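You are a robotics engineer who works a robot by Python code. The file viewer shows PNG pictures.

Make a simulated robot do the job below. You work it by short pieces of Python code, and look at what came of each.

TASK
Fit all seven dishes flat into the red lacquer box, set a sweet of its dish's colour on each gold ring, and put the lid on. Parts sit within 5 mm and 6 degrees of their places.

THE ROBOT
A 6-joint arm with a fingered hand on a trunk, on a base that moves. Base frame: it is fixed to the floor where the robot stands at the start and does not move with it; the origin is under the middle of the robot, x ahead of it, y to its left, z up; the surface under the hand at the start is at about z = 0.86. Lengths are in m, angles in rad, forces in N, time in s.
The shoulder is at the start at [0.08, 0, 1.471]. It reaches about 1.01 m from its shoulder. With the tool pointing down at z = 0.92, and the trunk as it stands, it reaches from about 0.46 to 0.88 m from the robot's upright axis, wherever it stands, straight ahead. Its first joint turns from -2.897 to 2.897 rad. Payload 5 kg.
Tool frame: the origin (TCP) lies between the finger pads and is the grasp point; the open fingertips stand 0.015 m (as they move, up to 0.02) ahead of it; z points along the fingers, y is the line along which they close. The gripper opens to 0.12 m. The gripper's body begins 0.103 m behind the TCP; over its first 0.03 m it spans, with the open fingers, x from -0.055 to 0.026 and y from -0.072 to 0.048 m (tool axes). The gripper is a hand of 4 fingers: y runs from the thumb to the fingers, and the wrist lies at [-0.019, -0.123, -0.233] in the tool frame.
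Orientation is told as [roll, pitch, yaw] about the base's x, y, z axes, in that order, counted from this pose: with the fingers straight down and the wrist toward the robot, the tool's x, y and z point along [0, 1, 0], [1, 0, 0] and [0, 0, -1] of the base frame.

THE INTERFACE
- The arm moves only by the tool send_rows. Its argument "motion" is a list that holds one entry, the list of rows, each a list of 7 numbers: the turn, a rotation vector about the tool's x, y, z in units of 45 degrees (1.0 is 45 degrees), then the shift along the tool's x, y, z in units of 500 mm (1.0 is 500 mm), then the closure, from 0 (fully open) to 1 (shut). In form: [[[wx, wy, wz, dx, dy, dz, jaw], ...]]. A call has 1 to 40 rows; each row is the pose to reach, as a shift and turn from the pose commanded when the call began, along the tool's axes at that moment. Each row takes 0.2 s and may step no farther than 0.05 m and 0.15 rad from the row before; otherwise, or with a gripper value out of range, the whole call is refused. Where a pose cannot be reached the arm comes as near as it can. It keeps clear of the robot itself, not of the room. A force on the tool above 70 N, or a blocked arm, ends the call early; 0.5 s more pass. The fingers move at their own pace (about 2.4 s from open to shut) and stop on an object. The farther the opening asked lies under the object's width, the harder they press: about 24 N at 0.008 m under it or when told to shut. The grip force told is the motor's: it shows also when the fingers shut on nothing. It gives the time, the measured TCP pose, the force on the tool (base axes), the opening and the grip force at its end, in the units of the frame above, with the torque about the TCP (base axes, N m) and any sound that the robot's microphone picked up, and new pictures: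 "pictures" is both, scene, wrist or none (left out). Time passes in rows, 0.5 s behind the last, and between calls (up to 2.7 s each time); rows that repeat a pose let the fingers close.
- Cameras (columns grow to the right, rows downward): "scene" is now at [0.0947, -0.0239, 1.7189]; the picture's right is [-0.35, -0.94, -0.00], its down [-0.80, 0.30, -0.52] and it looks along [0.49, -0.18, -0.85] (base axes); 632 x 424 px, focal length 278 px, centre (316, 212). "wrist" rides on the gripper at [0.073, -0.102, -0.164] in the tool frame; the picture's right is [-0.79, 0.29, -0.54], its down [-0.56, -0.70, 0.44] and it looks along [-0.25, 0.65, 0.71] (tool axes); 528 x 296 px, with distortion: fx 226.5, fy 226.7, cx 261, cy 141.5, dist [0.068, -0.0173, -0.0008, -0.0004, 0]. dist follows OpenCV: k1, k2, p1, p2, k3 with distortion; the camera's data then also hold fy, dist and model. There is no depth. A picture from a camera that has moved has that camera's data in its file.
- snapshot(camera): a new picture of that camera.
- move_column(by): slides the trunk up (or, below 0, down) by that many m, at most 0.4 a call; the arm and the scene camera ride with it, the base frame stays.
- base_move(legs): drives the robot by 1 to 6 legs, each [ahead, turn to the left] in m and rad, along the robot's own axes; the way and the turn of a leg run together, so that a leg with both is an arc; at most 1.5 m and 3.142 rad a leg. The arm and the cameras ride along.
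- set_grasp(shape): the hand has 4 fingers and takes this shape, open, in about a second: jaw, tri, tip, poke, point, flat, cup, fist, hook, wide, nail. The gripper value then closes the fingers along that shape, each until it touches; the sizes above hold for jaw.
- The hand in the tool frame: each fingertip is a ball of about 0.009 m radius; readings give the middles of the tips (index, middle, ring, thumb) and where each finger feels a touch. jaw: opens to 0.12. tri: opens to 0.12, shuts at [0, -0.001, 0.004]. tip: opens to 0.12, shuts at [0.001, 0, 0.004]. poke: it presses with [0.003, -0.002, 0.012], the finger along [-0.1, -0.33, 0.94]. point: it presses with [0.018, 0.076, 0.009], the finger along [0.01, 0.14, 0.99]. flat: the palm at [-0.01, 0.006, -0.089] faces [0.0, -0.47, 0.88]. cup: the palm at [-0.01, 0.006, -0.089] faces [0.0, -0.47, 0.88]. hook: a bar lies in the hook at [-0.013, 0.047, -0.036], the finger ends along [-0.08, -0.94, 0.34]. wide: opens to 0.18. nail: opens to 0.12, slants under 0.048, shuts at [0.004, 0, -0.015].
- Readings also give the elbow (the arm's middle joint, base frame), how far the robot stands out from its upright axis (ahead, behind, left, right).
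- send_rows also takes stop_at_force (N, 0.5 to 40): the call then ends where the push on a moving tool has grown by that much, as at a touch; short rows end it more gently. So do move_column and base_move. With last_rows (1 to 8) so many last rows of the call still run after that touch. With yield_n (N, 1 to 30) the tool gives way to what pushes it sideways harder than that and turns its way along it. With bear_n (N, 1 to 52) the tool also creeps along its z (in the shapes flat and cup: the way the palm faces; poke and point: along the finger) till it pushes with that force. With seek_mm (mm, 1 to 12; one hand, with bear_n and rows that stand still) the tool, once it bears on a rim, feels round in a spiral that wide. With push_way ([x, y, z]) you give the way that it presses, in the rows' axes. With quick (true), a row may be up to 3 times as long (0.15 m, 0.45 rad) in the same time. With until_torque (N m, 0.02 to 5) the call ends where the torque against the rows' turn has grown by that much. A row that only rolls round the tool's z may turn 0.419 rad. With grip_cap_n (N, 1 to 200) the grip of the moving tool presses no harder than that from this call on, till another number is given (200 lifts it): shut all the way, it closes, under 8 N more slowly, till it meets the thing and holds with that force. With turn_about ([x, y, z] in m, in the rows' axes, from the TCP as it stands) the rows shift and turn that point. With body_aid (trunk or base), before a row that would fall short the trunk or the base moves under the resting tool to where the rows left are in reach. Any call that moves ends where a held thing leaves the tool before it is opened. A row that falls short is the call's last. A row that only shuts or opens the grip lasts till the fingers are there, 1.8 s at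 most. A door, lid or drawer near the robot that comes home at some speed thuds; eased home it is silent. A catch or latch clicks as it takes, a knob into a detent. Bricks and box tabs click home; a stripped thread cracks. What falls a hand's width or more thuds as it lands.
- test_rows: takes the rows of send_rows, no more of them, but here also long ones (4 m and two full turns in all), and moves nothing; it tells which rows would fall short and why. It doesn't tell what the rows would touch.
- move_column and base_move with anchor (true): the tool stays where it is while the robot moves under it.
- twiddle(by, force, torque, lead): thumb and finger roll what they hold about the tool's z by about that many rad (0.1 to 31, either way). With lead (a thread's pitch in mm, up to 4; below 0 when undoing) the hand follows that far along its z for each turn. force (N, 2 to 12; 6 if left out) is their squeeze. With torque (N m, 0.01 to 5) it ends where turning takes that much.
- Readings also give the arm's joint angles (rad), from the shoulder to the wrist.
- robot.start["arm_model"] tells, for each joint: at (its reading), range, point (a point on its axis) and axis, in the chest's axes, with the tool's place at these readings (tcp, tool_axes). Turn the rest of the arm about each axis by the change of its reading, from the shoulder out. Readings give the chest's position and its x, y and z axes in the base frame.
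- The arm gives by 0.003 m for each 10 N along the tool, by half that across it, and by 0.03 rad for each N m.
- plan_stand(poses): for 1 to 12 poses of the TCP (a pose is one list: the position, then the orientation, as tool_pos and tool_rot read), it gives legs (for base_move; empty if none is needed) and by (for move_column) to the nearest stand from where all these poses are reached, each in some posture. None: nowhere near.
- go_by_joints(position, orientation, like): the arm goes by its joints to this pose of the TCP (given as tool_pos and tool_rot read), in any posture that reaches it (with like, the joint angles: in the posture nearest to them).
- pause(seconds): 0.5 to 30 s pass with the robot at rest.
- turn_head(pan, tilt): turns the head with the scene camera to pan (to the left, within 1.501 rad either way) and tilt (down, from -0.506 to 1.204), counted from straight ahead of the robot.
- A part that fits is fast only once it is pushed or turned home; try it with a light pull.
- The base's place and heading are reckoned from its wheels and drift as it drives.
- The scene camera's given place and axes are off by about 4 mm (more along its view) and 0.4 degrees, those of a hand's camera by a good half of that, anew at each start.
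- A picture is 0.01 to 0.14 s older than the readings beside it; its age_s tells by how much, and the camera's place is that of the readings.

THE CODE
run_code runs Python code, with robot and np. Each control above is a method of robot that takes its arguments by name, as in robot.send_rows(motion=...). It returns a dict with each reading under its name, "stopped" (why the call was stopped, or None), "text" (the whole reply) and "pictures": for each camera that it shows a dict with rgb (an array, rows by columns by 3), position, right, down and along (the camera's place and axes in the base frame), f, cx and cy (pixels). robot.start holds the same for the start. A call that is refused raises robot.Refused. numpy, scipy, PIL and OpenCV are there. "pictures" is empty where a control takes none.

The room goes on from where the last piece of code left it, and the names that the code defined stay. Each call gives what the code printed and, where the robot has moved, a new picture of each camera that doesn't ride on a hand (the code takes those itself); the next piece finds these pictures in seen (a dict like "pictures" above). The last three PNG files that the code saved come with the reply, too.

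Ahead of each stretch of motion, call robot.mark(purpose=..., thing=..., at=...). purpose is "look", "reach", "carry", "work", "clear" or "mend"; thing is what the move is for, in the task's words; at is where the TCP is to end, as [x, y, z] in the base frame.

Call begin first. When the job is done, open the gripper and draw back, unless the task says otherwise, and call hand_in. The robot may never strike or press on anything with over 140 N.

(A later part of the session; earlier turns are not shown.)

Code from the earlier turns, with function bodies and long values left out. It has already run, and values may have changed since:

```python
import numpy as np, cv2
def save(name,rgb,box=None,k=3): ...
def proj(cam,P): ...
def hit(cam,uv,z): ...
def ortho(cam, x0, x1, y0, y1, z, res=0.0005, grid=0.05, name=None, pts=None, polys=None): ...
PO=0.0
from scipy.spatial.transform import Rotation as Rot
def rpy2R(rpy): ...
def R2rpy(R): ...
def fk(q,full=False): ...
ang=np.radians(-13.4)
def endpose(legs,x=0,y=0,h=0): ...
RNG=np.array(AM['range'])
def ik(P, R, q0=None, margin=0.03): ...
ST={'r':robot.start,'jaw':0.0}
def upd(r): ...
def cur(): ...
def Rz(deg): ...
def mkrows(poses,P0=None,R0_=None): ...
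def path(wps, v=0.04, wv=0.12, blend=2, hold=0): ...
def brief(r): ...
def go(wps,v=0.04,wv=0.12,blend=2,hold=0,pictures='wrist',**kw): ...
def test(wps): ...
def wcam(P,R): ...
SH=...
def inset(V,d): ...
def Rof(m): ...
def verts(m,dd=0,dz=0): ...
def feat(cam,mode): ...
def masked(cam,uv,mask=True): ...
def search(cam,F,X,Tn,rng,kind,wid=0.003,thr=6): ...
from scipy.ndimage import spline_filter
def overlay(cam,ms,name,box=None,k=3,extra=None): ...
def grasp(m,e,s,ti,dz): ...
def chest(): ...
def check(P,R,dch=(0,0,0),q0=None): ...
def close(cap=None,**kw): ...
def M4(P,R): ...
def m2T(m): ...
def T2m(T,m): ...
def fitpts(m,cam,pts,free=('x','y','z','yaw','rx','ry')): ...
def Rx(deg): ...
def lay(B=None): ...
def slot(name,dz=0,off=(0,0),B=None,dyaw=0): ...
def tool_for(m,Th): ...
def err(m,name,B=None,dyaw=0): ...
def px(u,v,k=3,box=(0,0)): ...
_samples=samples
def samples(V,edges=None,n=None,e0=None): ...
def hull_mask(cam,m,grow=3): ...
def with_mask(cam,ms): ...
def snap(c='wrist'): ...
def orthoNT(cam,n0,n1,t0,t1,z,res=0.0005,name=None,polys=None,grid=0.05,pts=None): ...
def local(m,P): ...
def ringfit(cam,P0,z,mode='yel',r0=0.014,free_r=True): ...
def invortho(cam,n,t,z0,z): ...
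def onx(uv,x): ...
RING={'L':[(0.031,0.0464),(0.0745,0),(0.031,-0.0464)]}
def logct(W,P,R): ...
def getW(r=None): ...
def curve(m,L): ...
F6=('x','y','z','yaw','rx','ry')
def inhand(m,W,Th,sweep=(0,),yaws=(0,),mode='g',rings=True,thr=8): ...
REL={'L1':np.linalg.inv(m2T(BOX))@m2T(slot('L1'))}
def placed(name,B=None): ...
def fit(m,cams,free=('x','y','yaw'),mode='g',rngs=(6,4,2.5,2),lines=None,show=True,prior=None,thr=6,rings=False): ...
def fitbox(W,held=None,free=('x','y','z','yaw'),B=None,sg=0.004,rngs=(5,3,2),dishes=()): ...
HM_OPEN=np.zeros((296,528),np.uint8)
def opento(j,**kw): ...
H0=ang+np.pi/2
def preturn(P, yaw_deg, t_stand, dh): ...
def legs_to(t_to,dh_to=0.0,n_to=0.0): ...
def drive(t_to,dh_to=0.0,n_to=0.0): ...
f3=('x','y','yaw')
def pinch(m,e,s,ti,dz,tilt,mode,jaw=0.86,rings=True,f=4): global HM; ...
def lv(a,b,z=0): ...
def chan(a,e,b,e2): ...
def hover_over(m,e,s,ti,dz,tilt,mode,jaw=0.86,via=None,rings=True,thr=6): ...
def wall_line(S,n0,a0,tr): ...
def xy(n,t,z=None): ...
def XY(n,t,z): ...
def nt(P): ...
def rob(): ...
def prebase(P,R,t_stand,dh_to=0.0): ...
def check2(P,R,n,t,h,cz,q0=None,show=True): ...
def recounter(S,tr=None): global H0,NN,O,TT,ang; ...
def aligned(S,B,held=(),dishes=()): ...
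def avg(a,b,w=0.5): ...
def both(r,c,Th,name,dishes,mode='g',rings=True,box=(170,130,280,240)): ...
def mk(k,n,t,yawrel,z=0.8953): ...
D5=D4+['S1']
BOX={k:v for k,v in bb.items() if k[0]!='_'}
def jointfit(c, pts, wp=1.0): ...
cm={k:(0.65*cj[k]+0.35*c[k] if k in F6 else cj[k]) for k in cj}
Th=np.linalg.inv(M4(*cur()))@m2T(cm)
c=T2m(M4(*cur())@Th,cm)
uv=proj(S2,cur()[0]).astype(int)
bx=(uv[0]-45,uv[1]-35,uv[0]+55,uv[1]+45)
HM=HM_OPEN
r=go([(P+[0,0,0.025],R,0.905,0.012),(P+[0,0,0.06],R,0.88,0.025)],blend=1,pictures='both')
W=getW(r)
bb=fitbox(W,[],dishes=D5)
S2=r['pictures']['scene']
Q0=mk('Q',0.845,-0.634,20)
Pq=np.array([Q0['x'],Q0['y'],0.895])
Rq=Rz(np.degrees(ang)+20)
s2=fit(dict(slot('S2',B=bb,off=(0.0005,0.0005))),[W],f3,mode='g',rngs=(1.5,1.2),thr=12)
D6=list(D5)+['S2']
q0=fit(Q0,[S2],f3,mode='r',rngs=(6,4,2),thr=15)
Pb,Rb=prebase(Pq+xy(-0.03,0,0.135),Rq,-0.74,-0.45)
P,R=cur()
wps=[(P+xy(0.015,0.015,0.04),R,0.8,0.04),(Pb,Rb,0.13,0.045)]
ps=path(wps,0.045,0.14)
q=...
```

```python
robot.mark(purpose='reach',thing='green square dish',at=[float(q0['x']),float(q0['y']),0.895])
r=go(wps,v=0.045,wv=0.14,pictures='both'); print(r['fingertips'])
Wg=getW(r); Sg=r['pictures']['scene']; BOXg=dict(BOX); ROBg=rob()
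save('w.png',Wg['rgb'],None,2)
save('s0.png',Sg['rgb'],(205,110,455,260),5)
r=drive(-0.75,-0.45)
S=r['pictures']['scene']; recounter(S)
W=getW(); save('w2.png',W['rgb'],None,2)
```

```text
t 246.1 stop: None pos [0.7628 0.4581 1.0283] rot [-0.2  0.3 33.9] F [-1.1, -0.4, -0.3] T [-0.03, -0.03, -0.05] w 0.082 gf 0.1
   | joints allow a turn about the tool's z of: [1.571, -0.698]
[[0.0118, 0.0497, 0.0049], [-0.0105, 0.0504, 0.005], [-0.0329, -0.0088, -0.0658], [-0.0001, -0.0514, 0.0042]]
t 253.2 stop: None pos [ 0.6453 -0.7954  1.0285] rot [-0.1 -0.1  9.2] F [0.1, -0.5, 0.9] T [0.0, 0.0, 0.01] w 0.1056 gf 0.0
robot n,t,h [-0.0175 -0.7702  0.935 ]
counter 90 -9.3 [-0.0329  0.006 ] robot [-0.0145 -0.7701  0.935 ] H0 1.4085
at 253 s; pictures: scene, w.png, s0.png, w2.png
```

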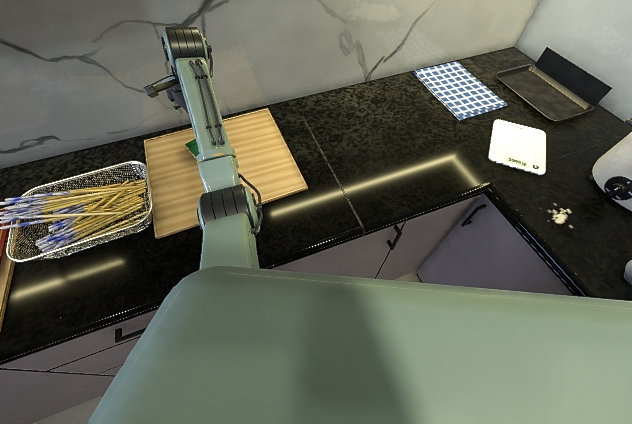

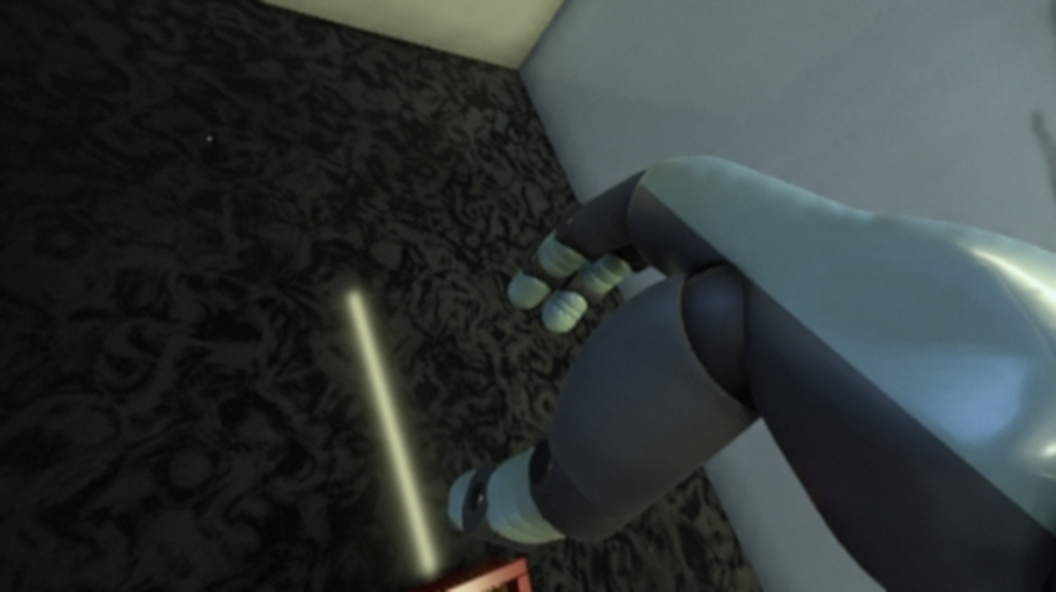

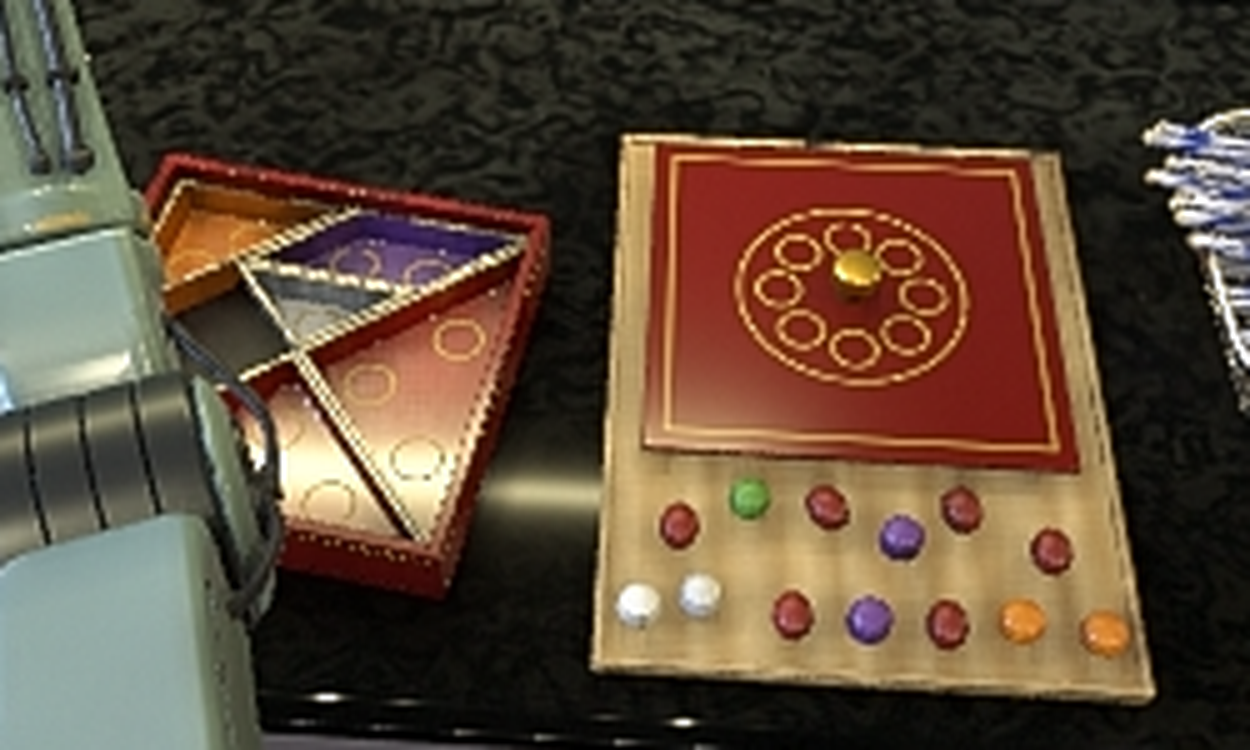

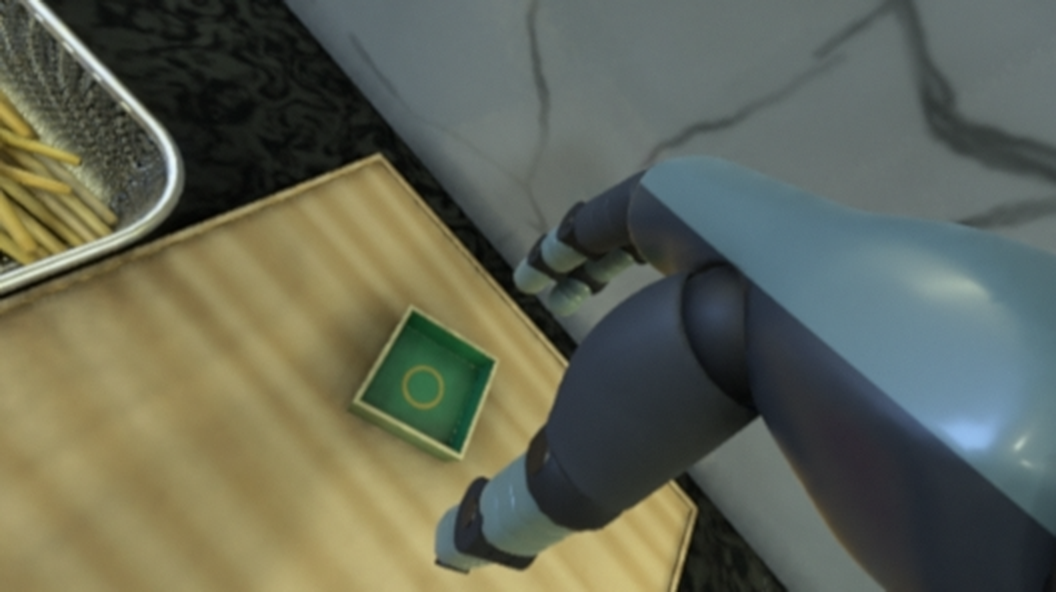

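```python
HM0=HM.copy(); 
Wq=dict(W); Wq['mask']=np.zeros(HM.shape,np.uint8)
cs=[hit(W,np.array(px(u,v,2))+PO,0.8953) for u,v in [(413,308),(497,361),(460,459),(353,402)]]
cs=np.array(cs); print(cs, np.linalg.norm(cs-np.roll(cs,1,0),axis=1))
q0=dict(k='Q',x=cs[:,0].mean(),y=cs[:,1].mean(),z=0.8953,yaw=ang+np.radians(19))
q1=fit(q0,[Wq],('x','y','z','yaw'),mode='r',rngs=(5,3,2),thr=12,prior=dict(z=0.001),rings='r'); print(nt([q1['x'],q1['y']]))
overlay(W,[q1],'w.png',(150,130,280,250),7)
print(SH['Q'],verts(q1))
Rq=Rz(np.degrees(q1['yaw'])); Pq=np.array([q1['x'],q1['y'],0.8962]); check(Pq,Rq)
r=go([(Pq+[0,0,0.07],Rq,0.14,0.035),(Pq+[0,0,0.028],Rq,0.14,0.02)],hold=1); print(r['fingertips'])
W=getW(r); Wq=dict(W); Wq['mask']=np.zeros(HM.shape,np.uint8)
q2=fit(q1,[Wq],('x','y','z','yaw'),mode='r',rngs=(4,3,2),thr=12,prior=dict(z=0.002),rings='r')
overlay(W,[q2],'w2.png',(150,110,350,296),5)
```

```text
[[ 0.72249016 -0.7411167   0.8953    ]
 [ 0.73566208 -0.81847865  0.8953    ]
 [ 0.65639743 -0.83271259  0.8953    ]
 [ 0.6420305  -0.75286806  0.8953    ]] [0.08131329 0.07847528 0.08053254 0.08112679]
Q {'x': 0.6897, 'y': -0.7857, 'z': 0.896, 'yaw': 10.07} mad 0.10 good 117 [[24, 24, 24, 24], [24]]
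[ 0.84106291 -0.6645021 ]
[[-0.70710678 -0.70710678]
 [ 0.70710678 -0.70710678]
 [ 0.70710678  0.70710678]
 [-0.70710678  0.70710678]] [[ 0.65737713 -0.83199551  0.89596077]
 [ 0.73600086 -0.81803912  0.89596077]
 [ 0.72204448 -0.73941539  0.89596077]
 [ 0.64342074 -0.75337178  0.89596077]]
ik err 0.0000 q [ 1.14  1.02  0.    0.69  0.25 -1.11 -0.42] elbow n,t,z [ 0.39  -0.711  1.12 ] wrist n,t [ 0.732 -0.724]
t 254.9 stop: None pos [ 0.6912 -0.7864  0.9233] rot [0.1 0.1 9.8] F [-0.3, -0.7, 0.1] T [-0.02, 0.04, 0.01] w 0.1051 gf 0.0
   | joints allow a turn about the tool's z of: [1.222, -0.175]
[[0.0112, 0.0609, 0.0046], [-0.011, 0.0609, 0.004], [-0.0329, -0.0088, -0.0658], [0.0004, -0.0618, 0.0033]]
Q {'x': 0.6909, 'y': -0.7859, 'z': 0.8948, 'yaw': 10.04} mad 0.09 good 74 [[3, 24, 24, 15], [24]]
at 255 s; pictures: scene, w.png, w2.png
```

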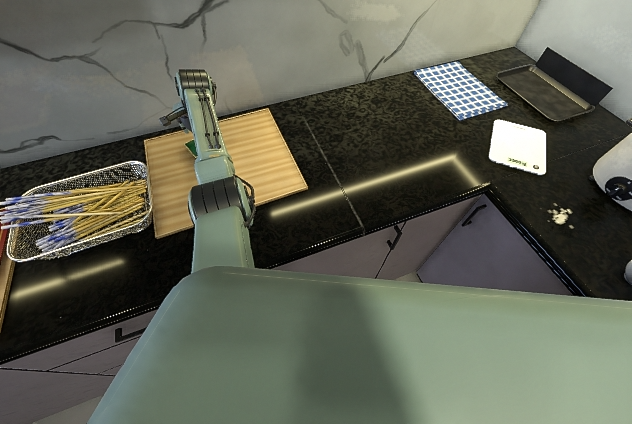

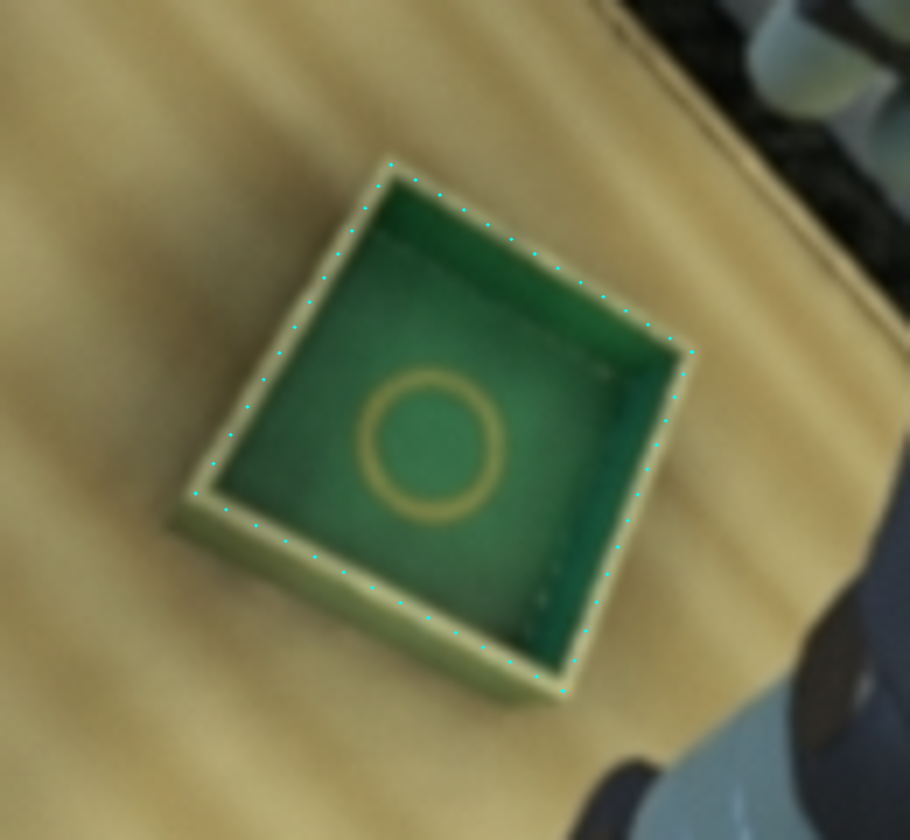

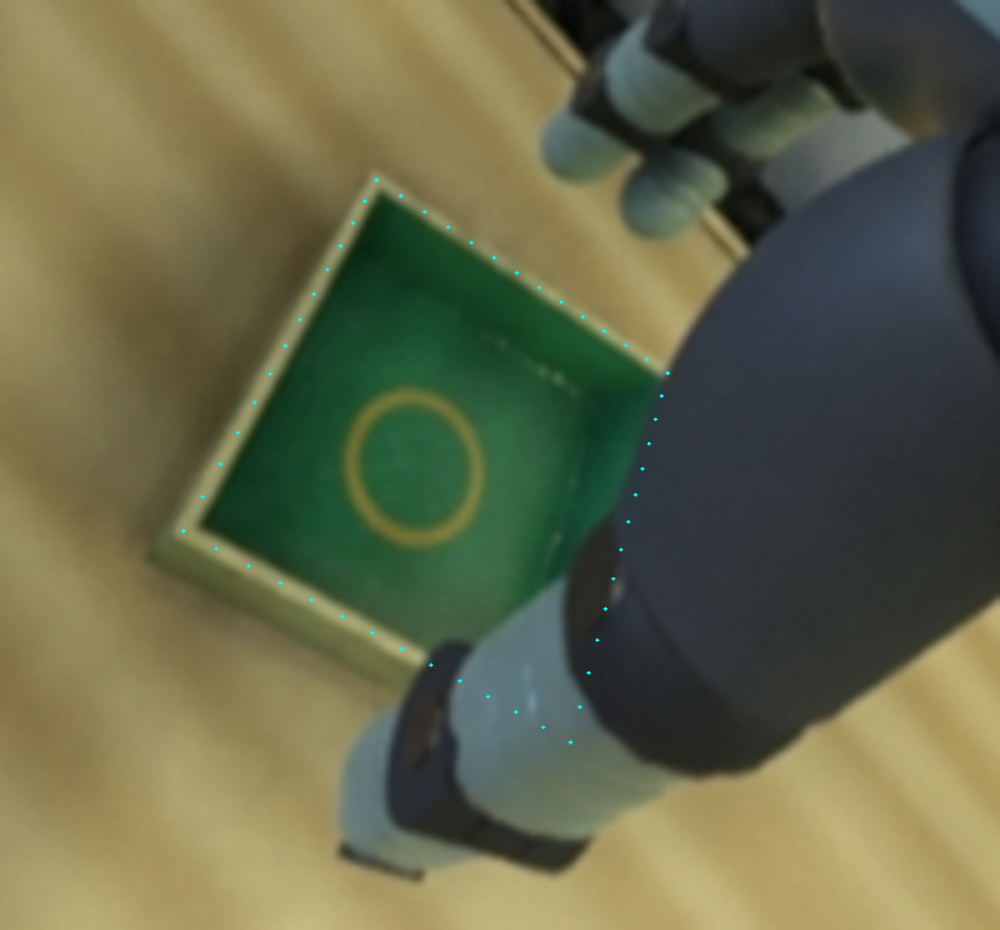

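```python
Rq=Rz(np.degrees(q2['yaw'])); Pq=np.array([q2['x'],q2['y'],0.8956])
r=go([(Pq,Rq,0.19)],v=0.012,blend=1,stop_at_force=4)
W=getW(r); Wq=dict(W); Wq['mask']=np.zeros(HM.shape,np.uint8)
q3=fit(q2,[Wq],('x','y','z','yaw'),mode='r',rngs=(3,2),thr=12,prior=dict(z=0.002),rings='r')
if not r['stopped'] and np.hypot(q3['x']-q2['x'],q3['y']-q2['y'])<0.004 and q3['_n']>30:
    r=close(16)
    W=getW(r); Wq=dict(W); Wq['mask']=np.zeros(HM.shape,np.uint8)
    q4=fit(q3,[Wq],F6,mode='r',rngs=(3,2),thr=12,prior=dict(z=0.002),rings='r')
    overlay(W,[q4],'w2.png',(150,90,350,276),5)
    print('verts in tool',np.round((verts(q4)-cur()[0])@cur()[1]*1000,1))
else: overlay(W,[q3],'w2.png',(150,90,350,276),5)
```

```text
t 256.5 stop: None pos [ 0.6898 -0.7853  0.8981] rot [ 0.1  0.1 10.2] F [-0.6, -1.0, -1.3] T [0.03, -0.02, -0.01] w 0.0925 gf 0.1
   | touch: [-, [-0.01, 0.0439, 0.0036], -, [-0.0001, -0.0393, 0.0042]]
   | joints allow a turn about the tool's z of: [1.047, -0.175]
Q {'x': 0.6901, 'y': -0.7853, 'z': 0.8962, 'yaw': 9.79} mad 0.19 good 67 [[0, 21, 24, 12], [24]]
t 258.0 stop: None pos [ 0.6885 -0.7851  0.8966] rot [ 0.1  0.2 10.2] F [0.5, -0.4, -0.1] T [0.0, 0.02, -0.02] w 0.0814 gf 15.9
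   | mean force: [0.04, 0.11, -0.06]
   | touch: [[0.0119, 0.0419, 0.0047], [-0.0108, 0.0414, 0.0038], -, [-0.0001, -0.0405, 0.0039]]
   | joints allow a turn about the tool's z of: [1.047, -0.175]
[[0.0117, 0.0474, 0.0045], [-0.0111, 0.0495, 0.0036], [-0.0325, -0.0084, -0.0725], [0.0004, -0.0491, 0.0046]]
Q {'x': 0.685, 'y': -0.7859, 'z': 0.896, 'yaw': 11.25, 'rx': 1.35, 'ry': -2.1} mad 0.09 good 69 [[0, 21, 24, 1], [24]]
verts in tool [[-40.8 -42.7   3. ]
 [-39.4  37.1  -0.1]
 [ 40.5  35.6  -1.9]
 [ 39.  -44.2   1.3]]
at 258 s; pictures: scene, w2.png
```

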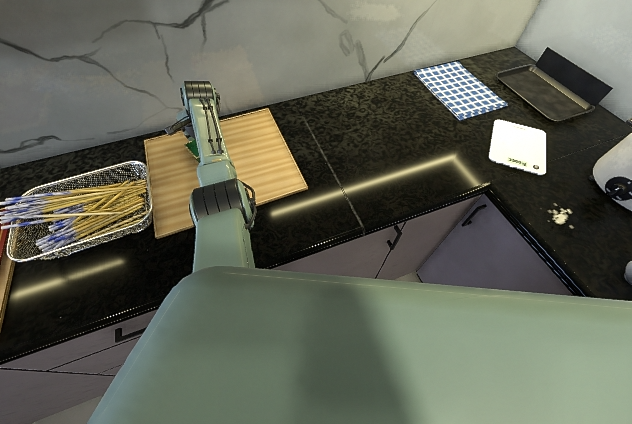

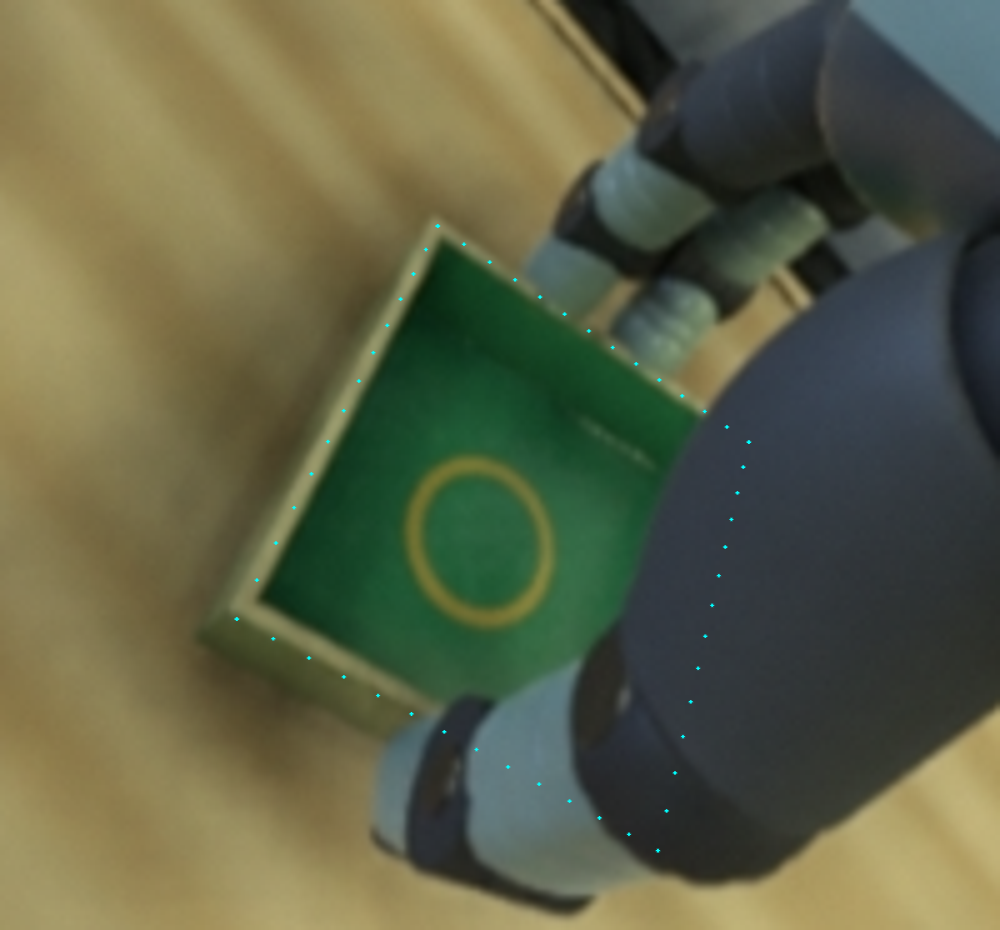

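```python
SAg=aligned(Sg,BOXg,[],D6)
SWpx={'r1':(678,525),'g':(749,498),'r2':(827,506),'p1':(901,537),'r3':(961,508),'r4':(1051,550),'w1':(638,604),'w2':(700,594),'r5':(793,614),'p2':(869,620),'r6':(947,623),'o1':(1022,621),'o2':(1106,632)}
Tb=np.linalg.inv(m2T(BOXg))
SWB={k:(Tb@np.r_[hit(SAg,np.array(px(*v,5,(205,110)))+PO,0.884),1])[:3] for k,v in SWpx.items()}   # in box frame
KNB=(Tb@np.r_[hit(SAg,np.array(px(857,266,5,(205,110)))+PO,0.915),1])[:3]
pB=XY(0.599,0.381,0.907); Bn=dict(BOX,x=pB[0],y=pB[1],z=0.907,yaw=ang+np.radians(-10))
def b2w(p,B): return (m2T(B)@np.r_[p,1])[:3]
def rings(B):
    out={}
    for n in ['L1','L2','M','P','S1','S2','Q']:
        m=placed(n,B) if n in REL else slot(n,B=B)
        for i,(a_,b_) in enumerate(RING[m['k']]): out[n+'_%d'%i]=Rof(m)@np.array([a_,b_,-0.02])+[m['x'],m['y'],m['z']]
    return out
for k,v in SWB.items(): print(k,np.round(nt(b2w(v,Bn)),3))
print('knob',np.round(nt(b2w(KNB,Bn)),3))
for k,v in rings(Bn).items(): print(k,np.round(nt(v),3))
print([ (j['range']) for j in robot.start['arm_model']['joints']] if 'joints' in robot.start['arm_model'] else robot.start['arm_model'].keys())
```

```text
B {'x': 0.6342, 'y': 0.2798, 'yaw': -19.6} mad 0.33 good 304 [[59, 60, 24, 18], [24, 7, 10], [20, 9, 1], [23, 13, 17], [24, 24, 24, 22], [1, 10, 0], [24, 4, 24]]
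r1 [0.491 0.146]
g [0.512 0.106]
r2 [0.509 0.061]
p1 [0.49  0.021]
r3 [ 0.512 -0.015]
r4 [ 0.486 -0.063]
w1 [0.439 0.168]
w2 [0.447 0.134]
r5 [0.437 0.083]
p2 [0.436 0.042]
r6 [0.436 0.   ]
o1 [ 0.44  -0.041]
o2 [ 0.435 -0.085]
knob [0.666 0.04 ]
L1_0 [0.539 0.302]
L1_1 [0.592 0.337]
L1_2 [0.63  0.286]
L2_0 [0.52  0.441]
L2_1 [0.555 0.388]
L2_2 [0.505 0.35 ]
M_0 [0.68  0.463]
M_1 [0.704 0.428]
P_0 [0.686 0.36 ]
P_1 [0.678 0.311]
S1_0 [0.555 0.486]
S2_0 [0.634 0.377]
Q_0 [0.609 0.44 ]
dict_keys(['at', 'range', 'point', 'axis', 'slides', 'tcp', 'tool_axes'])
at 258 s; pictures: none, as the robot has not moved
```

```python
print(np.round(RNG,2))
RG=rings(Bn)
tg={'o2':b2w(SWB['o2'],Bn),'w1':b2w(SWB['w1'],Bn),'p2':b2w(SWB['p2'],Bn),'M0':RG['M_0'],'M1':RG['M_1'],'S1':RG['S1_0'],'L1':RG['L1_0']}
def feas(P,R,n,t,h,cz):
    A=Rot.from_euler('z',h).as_matrix(); c=XY(n,t,cz)
    q,e=ik(A.T@(np.array(P)-c),A.T@R); el=A@fk(q,True)[2][3]+c
    return e<5e-4 and q[0]<1.9 and q[3]>0.35,q,el
yaws=list(range(-120,121,30))
for (t,dh,cz) in [(0.10,-0.35,1.40),(0.16,-0.45,1.40),(0.16,-0.45,1.47),(0.2,-0.7,1.43)]:
    print(t,dh,cz,yaws)
    for k,P in tg.items():
        s='';qs=[]
        for y in yaws:
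            o1,q,el=feas(np.r_[P[:2],0.885],Rz(np.degrees(ang)+y)@Rx(-5),-0.01,t,H0+dh,cz); o2,q2_,_=feas(np.r_[P[:2],0.945],Rz(np.degrees(ang)+y)@Rx(-5),-0.01,t,H0+dh,cz)
            s+=' '+('X' if o1 and o2 else 'x' if o1 else '.'); qs.append(q)
        print('  ',k,s,np.round(qs[4],2))
```

```text
[[-2.86  2.86]
 [-1.15  2.16]
 [ 0.    0.  ]
 [ 0.03  2.57]
 [-2.86  2.86]
 [-2.01  2.01]
 [-3.    3.  ]]
0.1 -0.35 1.4 [-120, -90, -60, -30, 0, 30, 60, 90, 120]
   o2  . X X X . . . . . [ 2.01  0.07  0.    1.94  0.5  -1.46 -0.71]
   w1  . . X X X X X . . [ 1.32 -0.2   0.    2.22  0.07 -1.29 -0.09]
   p2  . x X X X X x . . [ 1.73 -0.11  0.    2.14  0.34 -1.37 -0.46]
   M0  . . . X X X X . . [ 0.74  0.55  0.    1.24 -0.35 -1.13  0.52]
   M1  . . . X X X X . . [ 0.82  0.57  0.    1.2  -0.3  -1.1   0.45]
   S1  . x X X X X X X X [ 0.59  0.3   0.    1.62 -0.42 -1.32  0.61]
   L1  . . X X X X X X . [ 0.94  0.08  0.    1.93 -0.19 -1.3   0.26]
0.16 -0.45 1.4 [-120, -90, -60, -30, 0, 30, 60, 90, 120]
   o2  x X X X . . . . . [ 2.02  0.16  0.    1.83  0.55 -1.49 -0.8 ]
   w1  . . X X X X x . . [ 1.42 -0.19  0.    2.21  0.2  -1.32 -0.28]
   p2  . X X X X X . . . [ 1.78 -0.05  0.    2.08  0.43 -1.42 -0.59]
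   M0  . . X X X X X X . [ 0.73  0.46  0.    1.38 -0.28 -1.16  0.41]
   M1  . . X X X X X . . [ 0.8   0.49  0.    1.33 -0.23 -1.12  0.34]
   S1  . . X X X X X X X [ 0.58  0.21  0.    1.75 -0.36 -1.33  0.51]
   L1  . . X X X X X x . [ 0.98  0.03  0.    1.99 -0.09 -1.29  0.13]
0.16 -0.45 1.47 [-120, -90, -60, -30, 0, 30, 60, 90, 120]
   o2  X X X X . . . . . [ 2.02  0.13  0.    1.66  0.57 -1.32 -0.91]
   w1  . x X X X X X . . [ 1.42 -0.23  0.    2.04  0.22 -1.11 -0.33]
   p2  x X X X X X X . . [ 1.78 -0.09  0.    1.91  0.45 -1.23 -0.68]
   M0  . . . X X X X . . [ 0.73  0.45  0.    1.19 -0.31 -0.97  0.48]
   M1  . . . X X X X . . [ 0.8   0.48  0.    1.14 -0.26 -0.93  0.4 ]
   S1  . x X X X X X X X [ 0.58  0.18  0.    1.59 -0.39 -1.14  0.59]
   L1  . x X X X X X X x [ 0.98 -0.01  0.    1.82 -0.1  -1.09  0.15]
0.2 -0.7 1.43 [-120, -90, -60, -30, 0, 30, 60, 90, 120]
   o2  X X X X X X x . . [ 1.84  0.18  0.    1.72  0.59 -1.45 -0.91]
   w1  . x X X X X x . . [ 1.29 -0.23  0.    2.15  0.29 -1.25 -0.41]
   p2  . X X X X X x . . [ 1.63 -0.06  0.    1.99  0.49 -1.38 -0.71]
   M0  . . X X X X X X . [ 0.52  0.38  0.    1.42 -0.26 -1.11  0.38]
   M1  . . X X X X X . . [ 0.59  0.42  0.    1.36 -0.21 -1.08  0.31]
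   S1  . . X X X X X X X [ 0.37  0.13  0.    1.78 -0.35 -1.26  0.5 ]
   L1  . . X X X X X x . [ 0.81 -0.04  0.    1.97 -0.04 -1.2   0.06]
at 258 s; pictures: none, as the robot has not moved
```

```python
Pslot=np.array([slot('Q',B=Bn)[k] for k in 'xyz'])
robot.mark(purpose='carry',thing='green square dish',at=[float(v) for v in Pslot])
r=upd(robot.move_column(by=0.135)); brief(r); print(r['fingertips'])
W=getW(); Wq=dict(W); 
MQ=np.zeros(HM.shape,np.uint8); cv2.fillPoly(MQ,[np.array([(222,240),(236,229),(248,230),(266,221),(276,203),(290,173),(300,160),(528,100),(528,296),(222,296)],np.int32)],255); Wq['mask']=MQ
qi=dict(q3); qi.update(rx=0.,ry=0.); Thq=np.linalg.inv(M4([0.6885,-0.7851,0.8966],Rz(10.2)))@m2T(dict(qi,x=0.6885,y=-0.7853,z=0.8955))
q5=T2m(M4(*cur())@Thq,qi)
q5=fit(q5,[Wq],F6,mode='yel',rngs=(3,2),thr=6,prior=dict(z=0.002,rx=.05,ry=.05),rings='r')
overlay(W,[q5],'w2.png',(150,90,350,276),5)
print('verts in tool',np.round((verts(q5)-cur()[0])@cur()[1]*1000,1))
```

```text
t 260.3 stop: None pos [ 0.689  -0.7853  1.0311] rot [ 0.1  0.1 10.2] F [0.0, -0.1, -1.3] T [0.0, 0.01, 0.0] w 0.0809 gf 16.0
   | touch: [[0.0121, 0.0417, 0.0055], [-0.0105, 0.0426, 0.0043], -, [-0.0007, -0.0409, 0.0033]]
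[[0.0117, 0.0474, 0.0045], [-0.0111, 0.0495, 0.0036], [-0.0337, -0.0051, -0.078], [0.0004, -0.0491, 0.0046]]
Q {'x': 0.6868, 'y': -0.7864, 'z': 1.0305, 'yaw': 10.9, 'rx': 1.63, 'ry': 0.51} mad 0.12 good 68 [[0, 22, 24, 9], [24]]
verts in tool [[-41.1 -41.8   1.3]
 [-40.1  38.    2. ]
 [ 39.7  37.1  -0.1]
 [ 38.8 -42.8  -0.8]]
at 260 s; pictures: scene, w2.png
```

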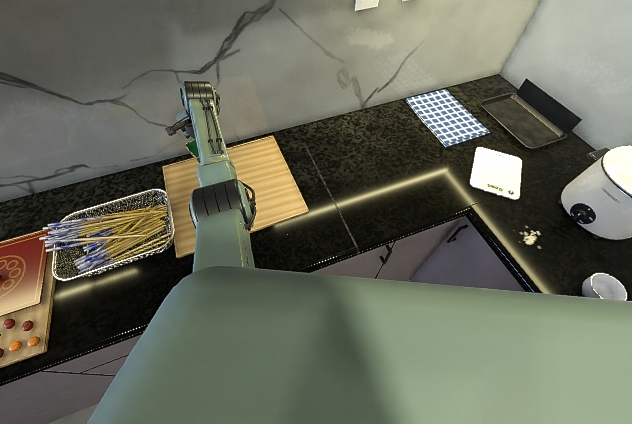

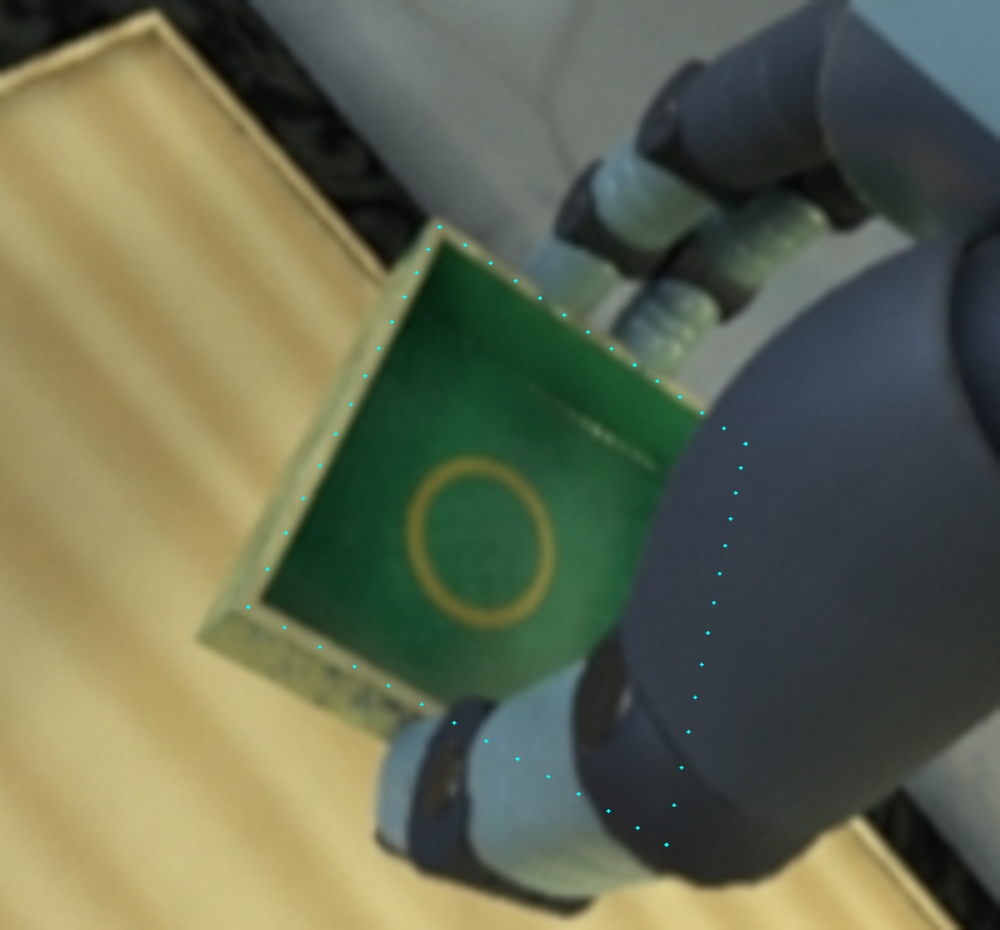

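```python
Thq=np.linalg.inv(M4(*cur()))@m2T(q5)
Pb,Rb=prebase(XY(0.635,0.31,1.037),Rz(np.degrees(ang)+25),0.18,-0.7); print(nt(Pb)); check(Pb,Rb)
r=go([(Pb,Rb,None)],v=0.04,pictures=None)
n0,t0,h0=rob()
r=upd(robot.base_move(legs=[[0.0,float(H0+0.018-h0)],[float(0.175-t0),0.0],[0.0,-0.718]])); brief(r); print(rob())
r=upd(robot.turn_head(pan=-0.85,tilt=1.0))
S=r['pictures']['scene']; recounter(S)
W=getW(); W['mask']=MQ; save('w.png',W['rgb'],None,2); save('s.png',S['rgb'],None,2); print(nt(cur()[0]))
```

```text
[ 0.57507954 -0.50095436]
ik err 0.0000 q [ 0.88  0.4   0.    1.88  0.26 -1.68 -0.33] elbow n,t,z [ 0.214 -0.654  1.078] wrist n,t [ 0.49  -0.592]
t 262.8 stop: None pos [ 0.4541 -0.582   1.0359] rot [-0.3 -0.1 28.5] F [1.2, -0.5, 0.2] T [-0.03, 0.01, -0.01] w 0.0805 gf 15.8
   | touch: [[0.011, 0.0421, 0.0052], [-0.0113, 0.0422, 0.0043], -, [0.001, -0.0408, 0.0032]]
   | joints allow a turn about the tool's z of: [1.571, -1.047]
t 272.1 stop: None pos [0.6227 0.2264 1.0365] rot [-0.1  0.1 15.6] F [-1.2, 0.0, -1.5] T [-0.04, -0.03, -0.02] w 0.0791 gf 16.4
   | touch: [[0.0107, 0.042, 0.0055], [-0.0104, 0.0434, 0.0032], -, [0.0003, -0.0406, 0.0034]]
(np.float64(-0.02352944746546392), np.float64(0.19519108630257825), 0.705)
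counter 119 -8.98 [-0.0307  0.0056] robot [-0.0247  0.1953  0.705 ] H0 1.4141
[0.61102715 0.32026805]
at 273 s; pictures: scene, w.png, s.png
```

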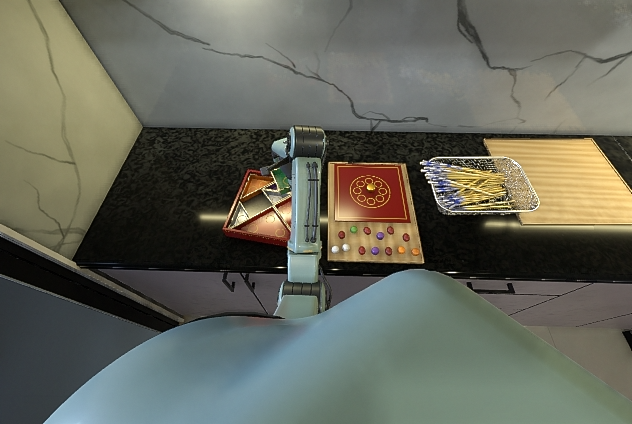

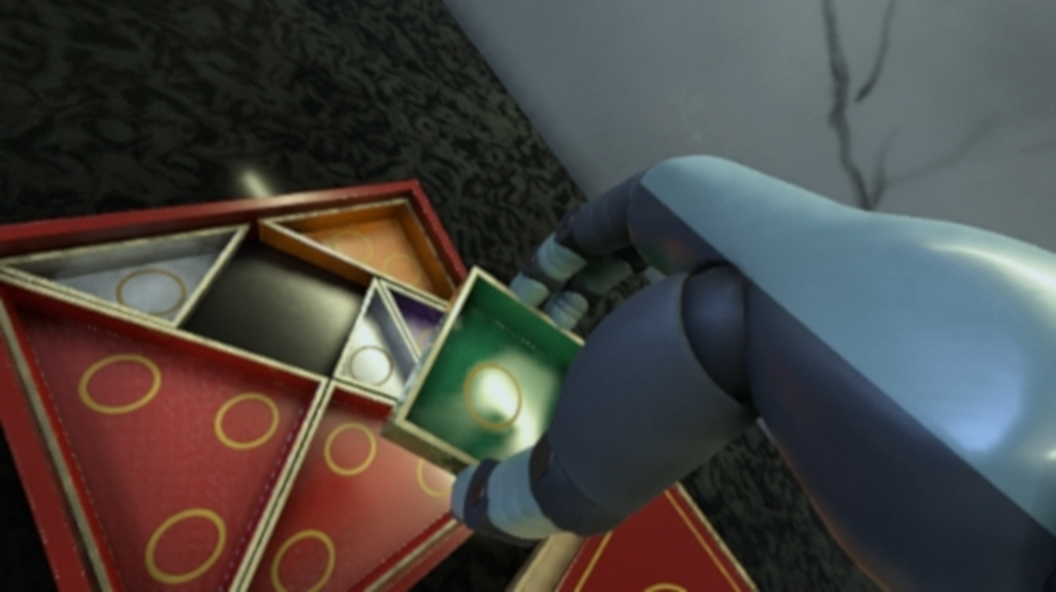

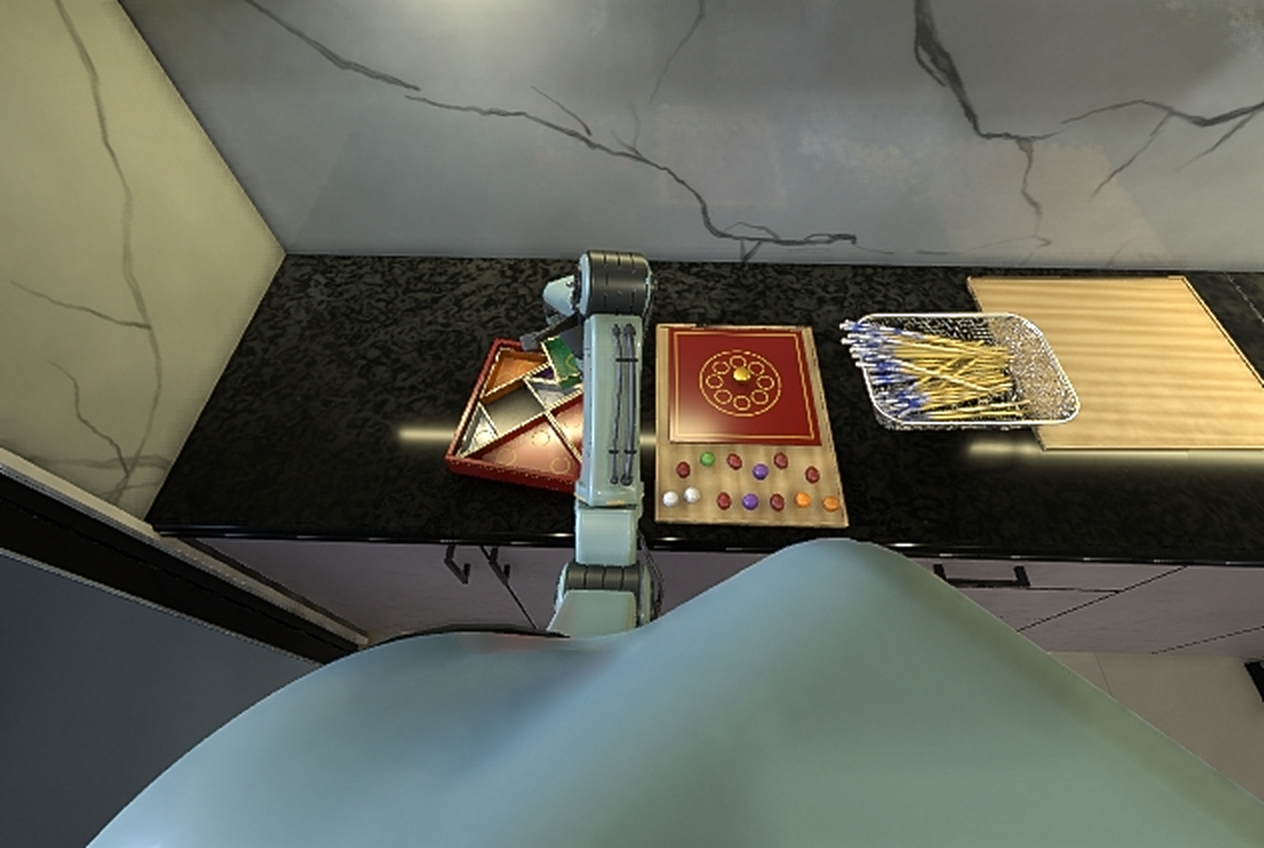

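```python
HM=MQ
q5=T2m(M4(*cur())@Thq,q5)
q6=fit(q5,[W],F6,mode='yel',rngs=(3,2),thr=6,prior=dict(z=0.002,rx=.05,ry=.05),rings='yel'); print('verts in tool',np.round((verts(q6)-cur()[0])@cur()[1]*1000,1))
cc=hit(W,np.array(px(330,381,2))+PO,0.8965); print(nt(cc))
B0=dict(BOX,x=cc[0],y=cc[1],z=0.9075,yaw=ang+np.radians(-10.3))
bb=fitbox(W,[q6],B=B0,dishes=D6,rngs=(7,4,2),sg=0.01)
Wm=with_mask(W,[q6])
DM={}
for n in ['L1','L2','M','S1','S2']:
    DM[n]=fit(placed(n,bb),[Wm],f3,mode='yel',rngs=(2,1.5),thr=8,rings='yel'); err(DM[n],n,bb)
overlay(W,[q6,verts(bb,bb['w'])]+list(DM.values()),'w.png',(0,70,300,296),4)
save('w2.png',W['rgb'],(70,95,210,210),8)
```

```text
Q {'x': 0.6207, 'y': 0.2254, 'z': 1.0367, 'yaw': 15.95, 'rx': 1.46, 'ry': 0.8} mad 0.13 good 59 [[0, 19, 19, 9], [24]]
verts in tool [[-40.7 -42.    0.4]
 [-40.3  37.8   1.4]
 [ 39.6  37.4  -0.8]
 [ 39.1 -42.4  -1.8]]
[0.59477942 0.37990942]
B {'x': 0.6175, 'y': 0.2893, 'z': 0.9086, 'yaw': -18.5} mad 0.50 good 240 [[4, 20, 55, 15], [9, 20, 57, 27], [4, 16, 6], [16, 24, 1], [16, 24, 21], [11, 0, 0, 14], [23, 24, 24], [24, 12, 13]]
L {'x': 0.579, 'y': 0.1768, 'yaw': 71.31} mad 0.19 good 46 [[0, 1, 0], [18, 21, 7]]
  L1 corner errors mm (layout X,Y,z) [[0.7, 0.8, 0.0], [1.0, 0.5, 0.0], [1.4, 0.8, 0.0]] yaw -0.2
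L {'x': 0.5038, 'y': 0.3266, 'yaw': -18.26} mad 0.18 good 84 [[1, 12, 0], [24, 24, 24]]
  L2 corner errors mm (layout X,Y,z) [[-0.8, -0.9, 0.0], [-0.3, -0.4, 0.0], [-0.8, 0.1, 0.0]] yaw 0.2
M {'x': 0.6915, 'y': 0.3236, 'yaw': 25.69} mad 0.08 good 5 [[0, 5, 0], [0, 0]]
  M corner errors mm (layout X,Y,z) [[-4.8, 1.5, 0.0], [-4.8, -0.1, 0.0], [-3.3, -0.1, 0.0]] yaw -0.8
S {'x': 0.5973, 'y': 0.4212, 'yaw': -109.69} mad 0.27 good 60 [[17, 24, 21], [21]]
  S1 corner errors mm (layout X,Y,z) [[-0.2, 1.1, 0.0], [-1.3, 2.2, 0.0], [-2.4, 1.1, 0.0]] yaw -1.2
S {'x': 0.6747, 'y': 0.2702, 'yaw': 160.81} mad 0.14 good 28 [[11, 3, 7], [10]]
  S2 corner errors mm (layout X,Y,z) [[0.1, -0.9, 0.0], [0.7, -0.3, 0.0], [0.1, 0.4, 0.0]] yaw -0.7
at 273 s; pictures: w.png, w2.png
```

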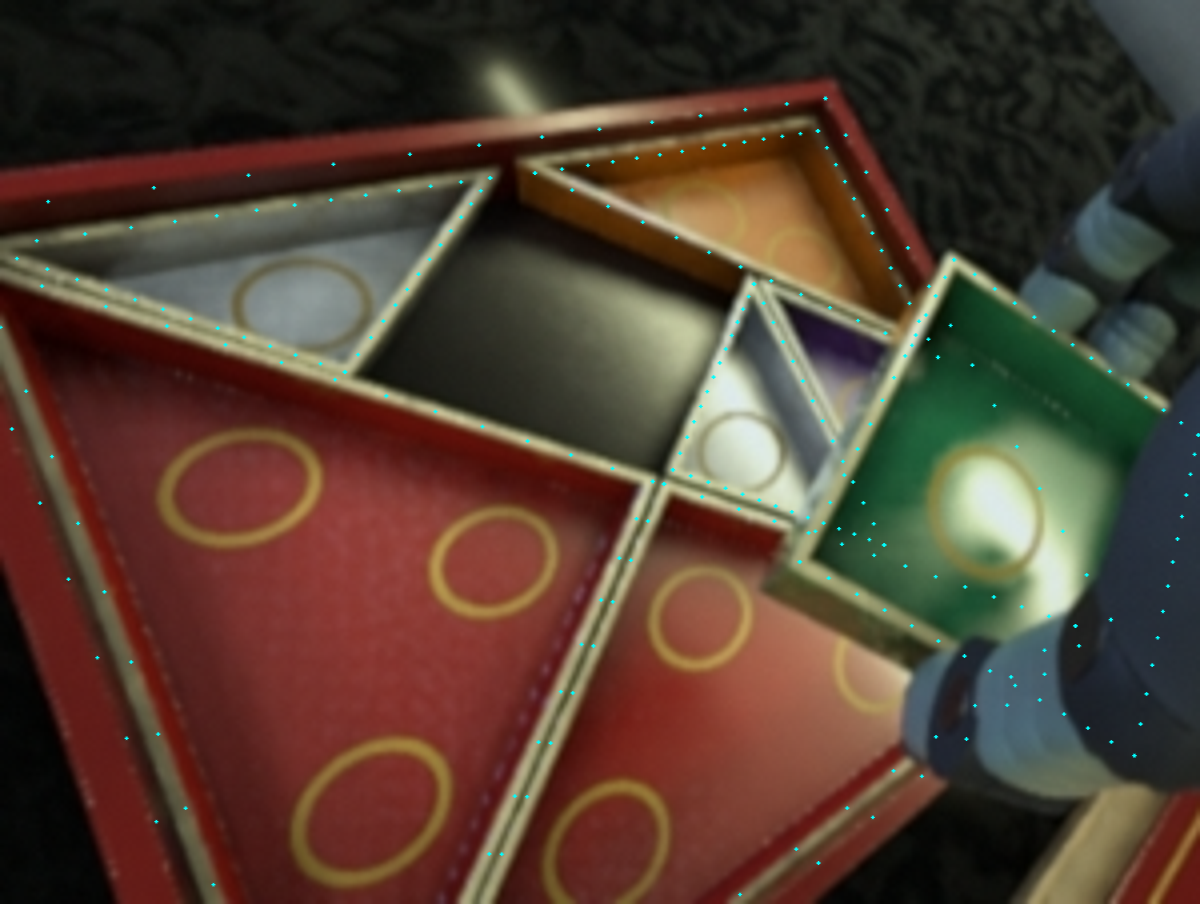

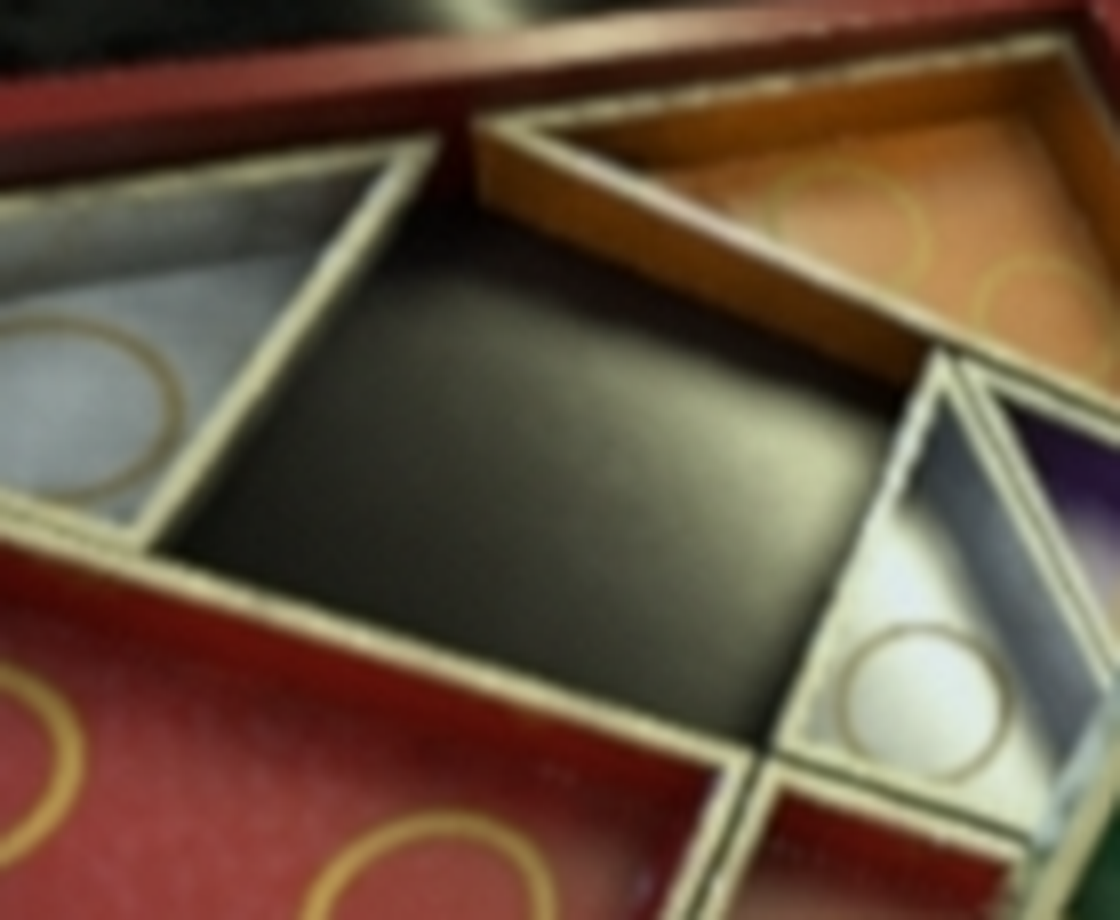

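```python
def gapfit(cam,Qm,rng=2.5,thr=10,mode='g'):
    F=spline_filter(feat(cam,mode),3); V=verts(dict(Qm,d=-0.0025)); X,Tn,ei=_samples(V,None,24,0.12)
    q,nrm,ok,ppm=search(cam,F,X,Tn,rng,'ridge',0.003,thr); out=[]
    for e in range(4):
        k=ok&(ei==e)
        if k.sum()<3: out.append(None); continue
        L=local(Qm,np.array([hit(cam,uv,Qm['z']) for uv in q[k]])); ax=1 if e in(0,2) else 0
        co=np.polyfit(L[:,1-ax],L[:,ax],1); out.append((int(k.sum()),round(np.median(L[:,ax])*1000,1),round(float(np.degrees(co[0]))*(1 if ax==1 else -1),1)))
    print('gap rims (n, mm, deg): -y,+x,+y,-x',out); return out
BOX={k:v for k,v in bb.items() if k[0]!='_'}; BOX['z']=0.908
sq=slot('Q',dyaw=-90); print('slot yaw rel',np.degrees(sq['yaw']-ang))
g=gapfit(Wm,sq)
Thq=np.linalg.inv(M4(*cur()))@m2T(q6)
# keep the hand upright: use only place and heading of the held dish
def level(Th):
    yw=np.arctan2(*(Rz(0)@Th[:3,:3])[[1,0],0]); return M4(Th[:3,3],Rz(0).T@Rot.from_euler('z',yw).as_matrix())
Thl=level(Thq); Ph,Rh=tool_for(slot('Q',dz=0.036,dyaw=-90),Thl); print(Ph,np.degrees(R2rpy(Rh))); check(Ph,Rh)
```

```text
slot yaw rel 35.475447709077955
gap rims (n, mm, deg): -y,+x,+y,-x [(24, np.float64(-44.5), 0.4), (24, np.float64(45.5), -0.5), (24, np.float64(45.1), -0.2), (24, np.float64(-44.7), 0.2)]
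[0.63835652 0.34775503 0.93228756] [ 0.          0.         26.18470145]
ik err 0.0000 q [ 0.67  0.34  0.    1.65  0.25 -1.39 -0.39] elbow n,t,z [0.198 0.292 1.065] wrist n,t [0.518 0.356]
at 273 s; pictures: none, as the robot has not moved
```

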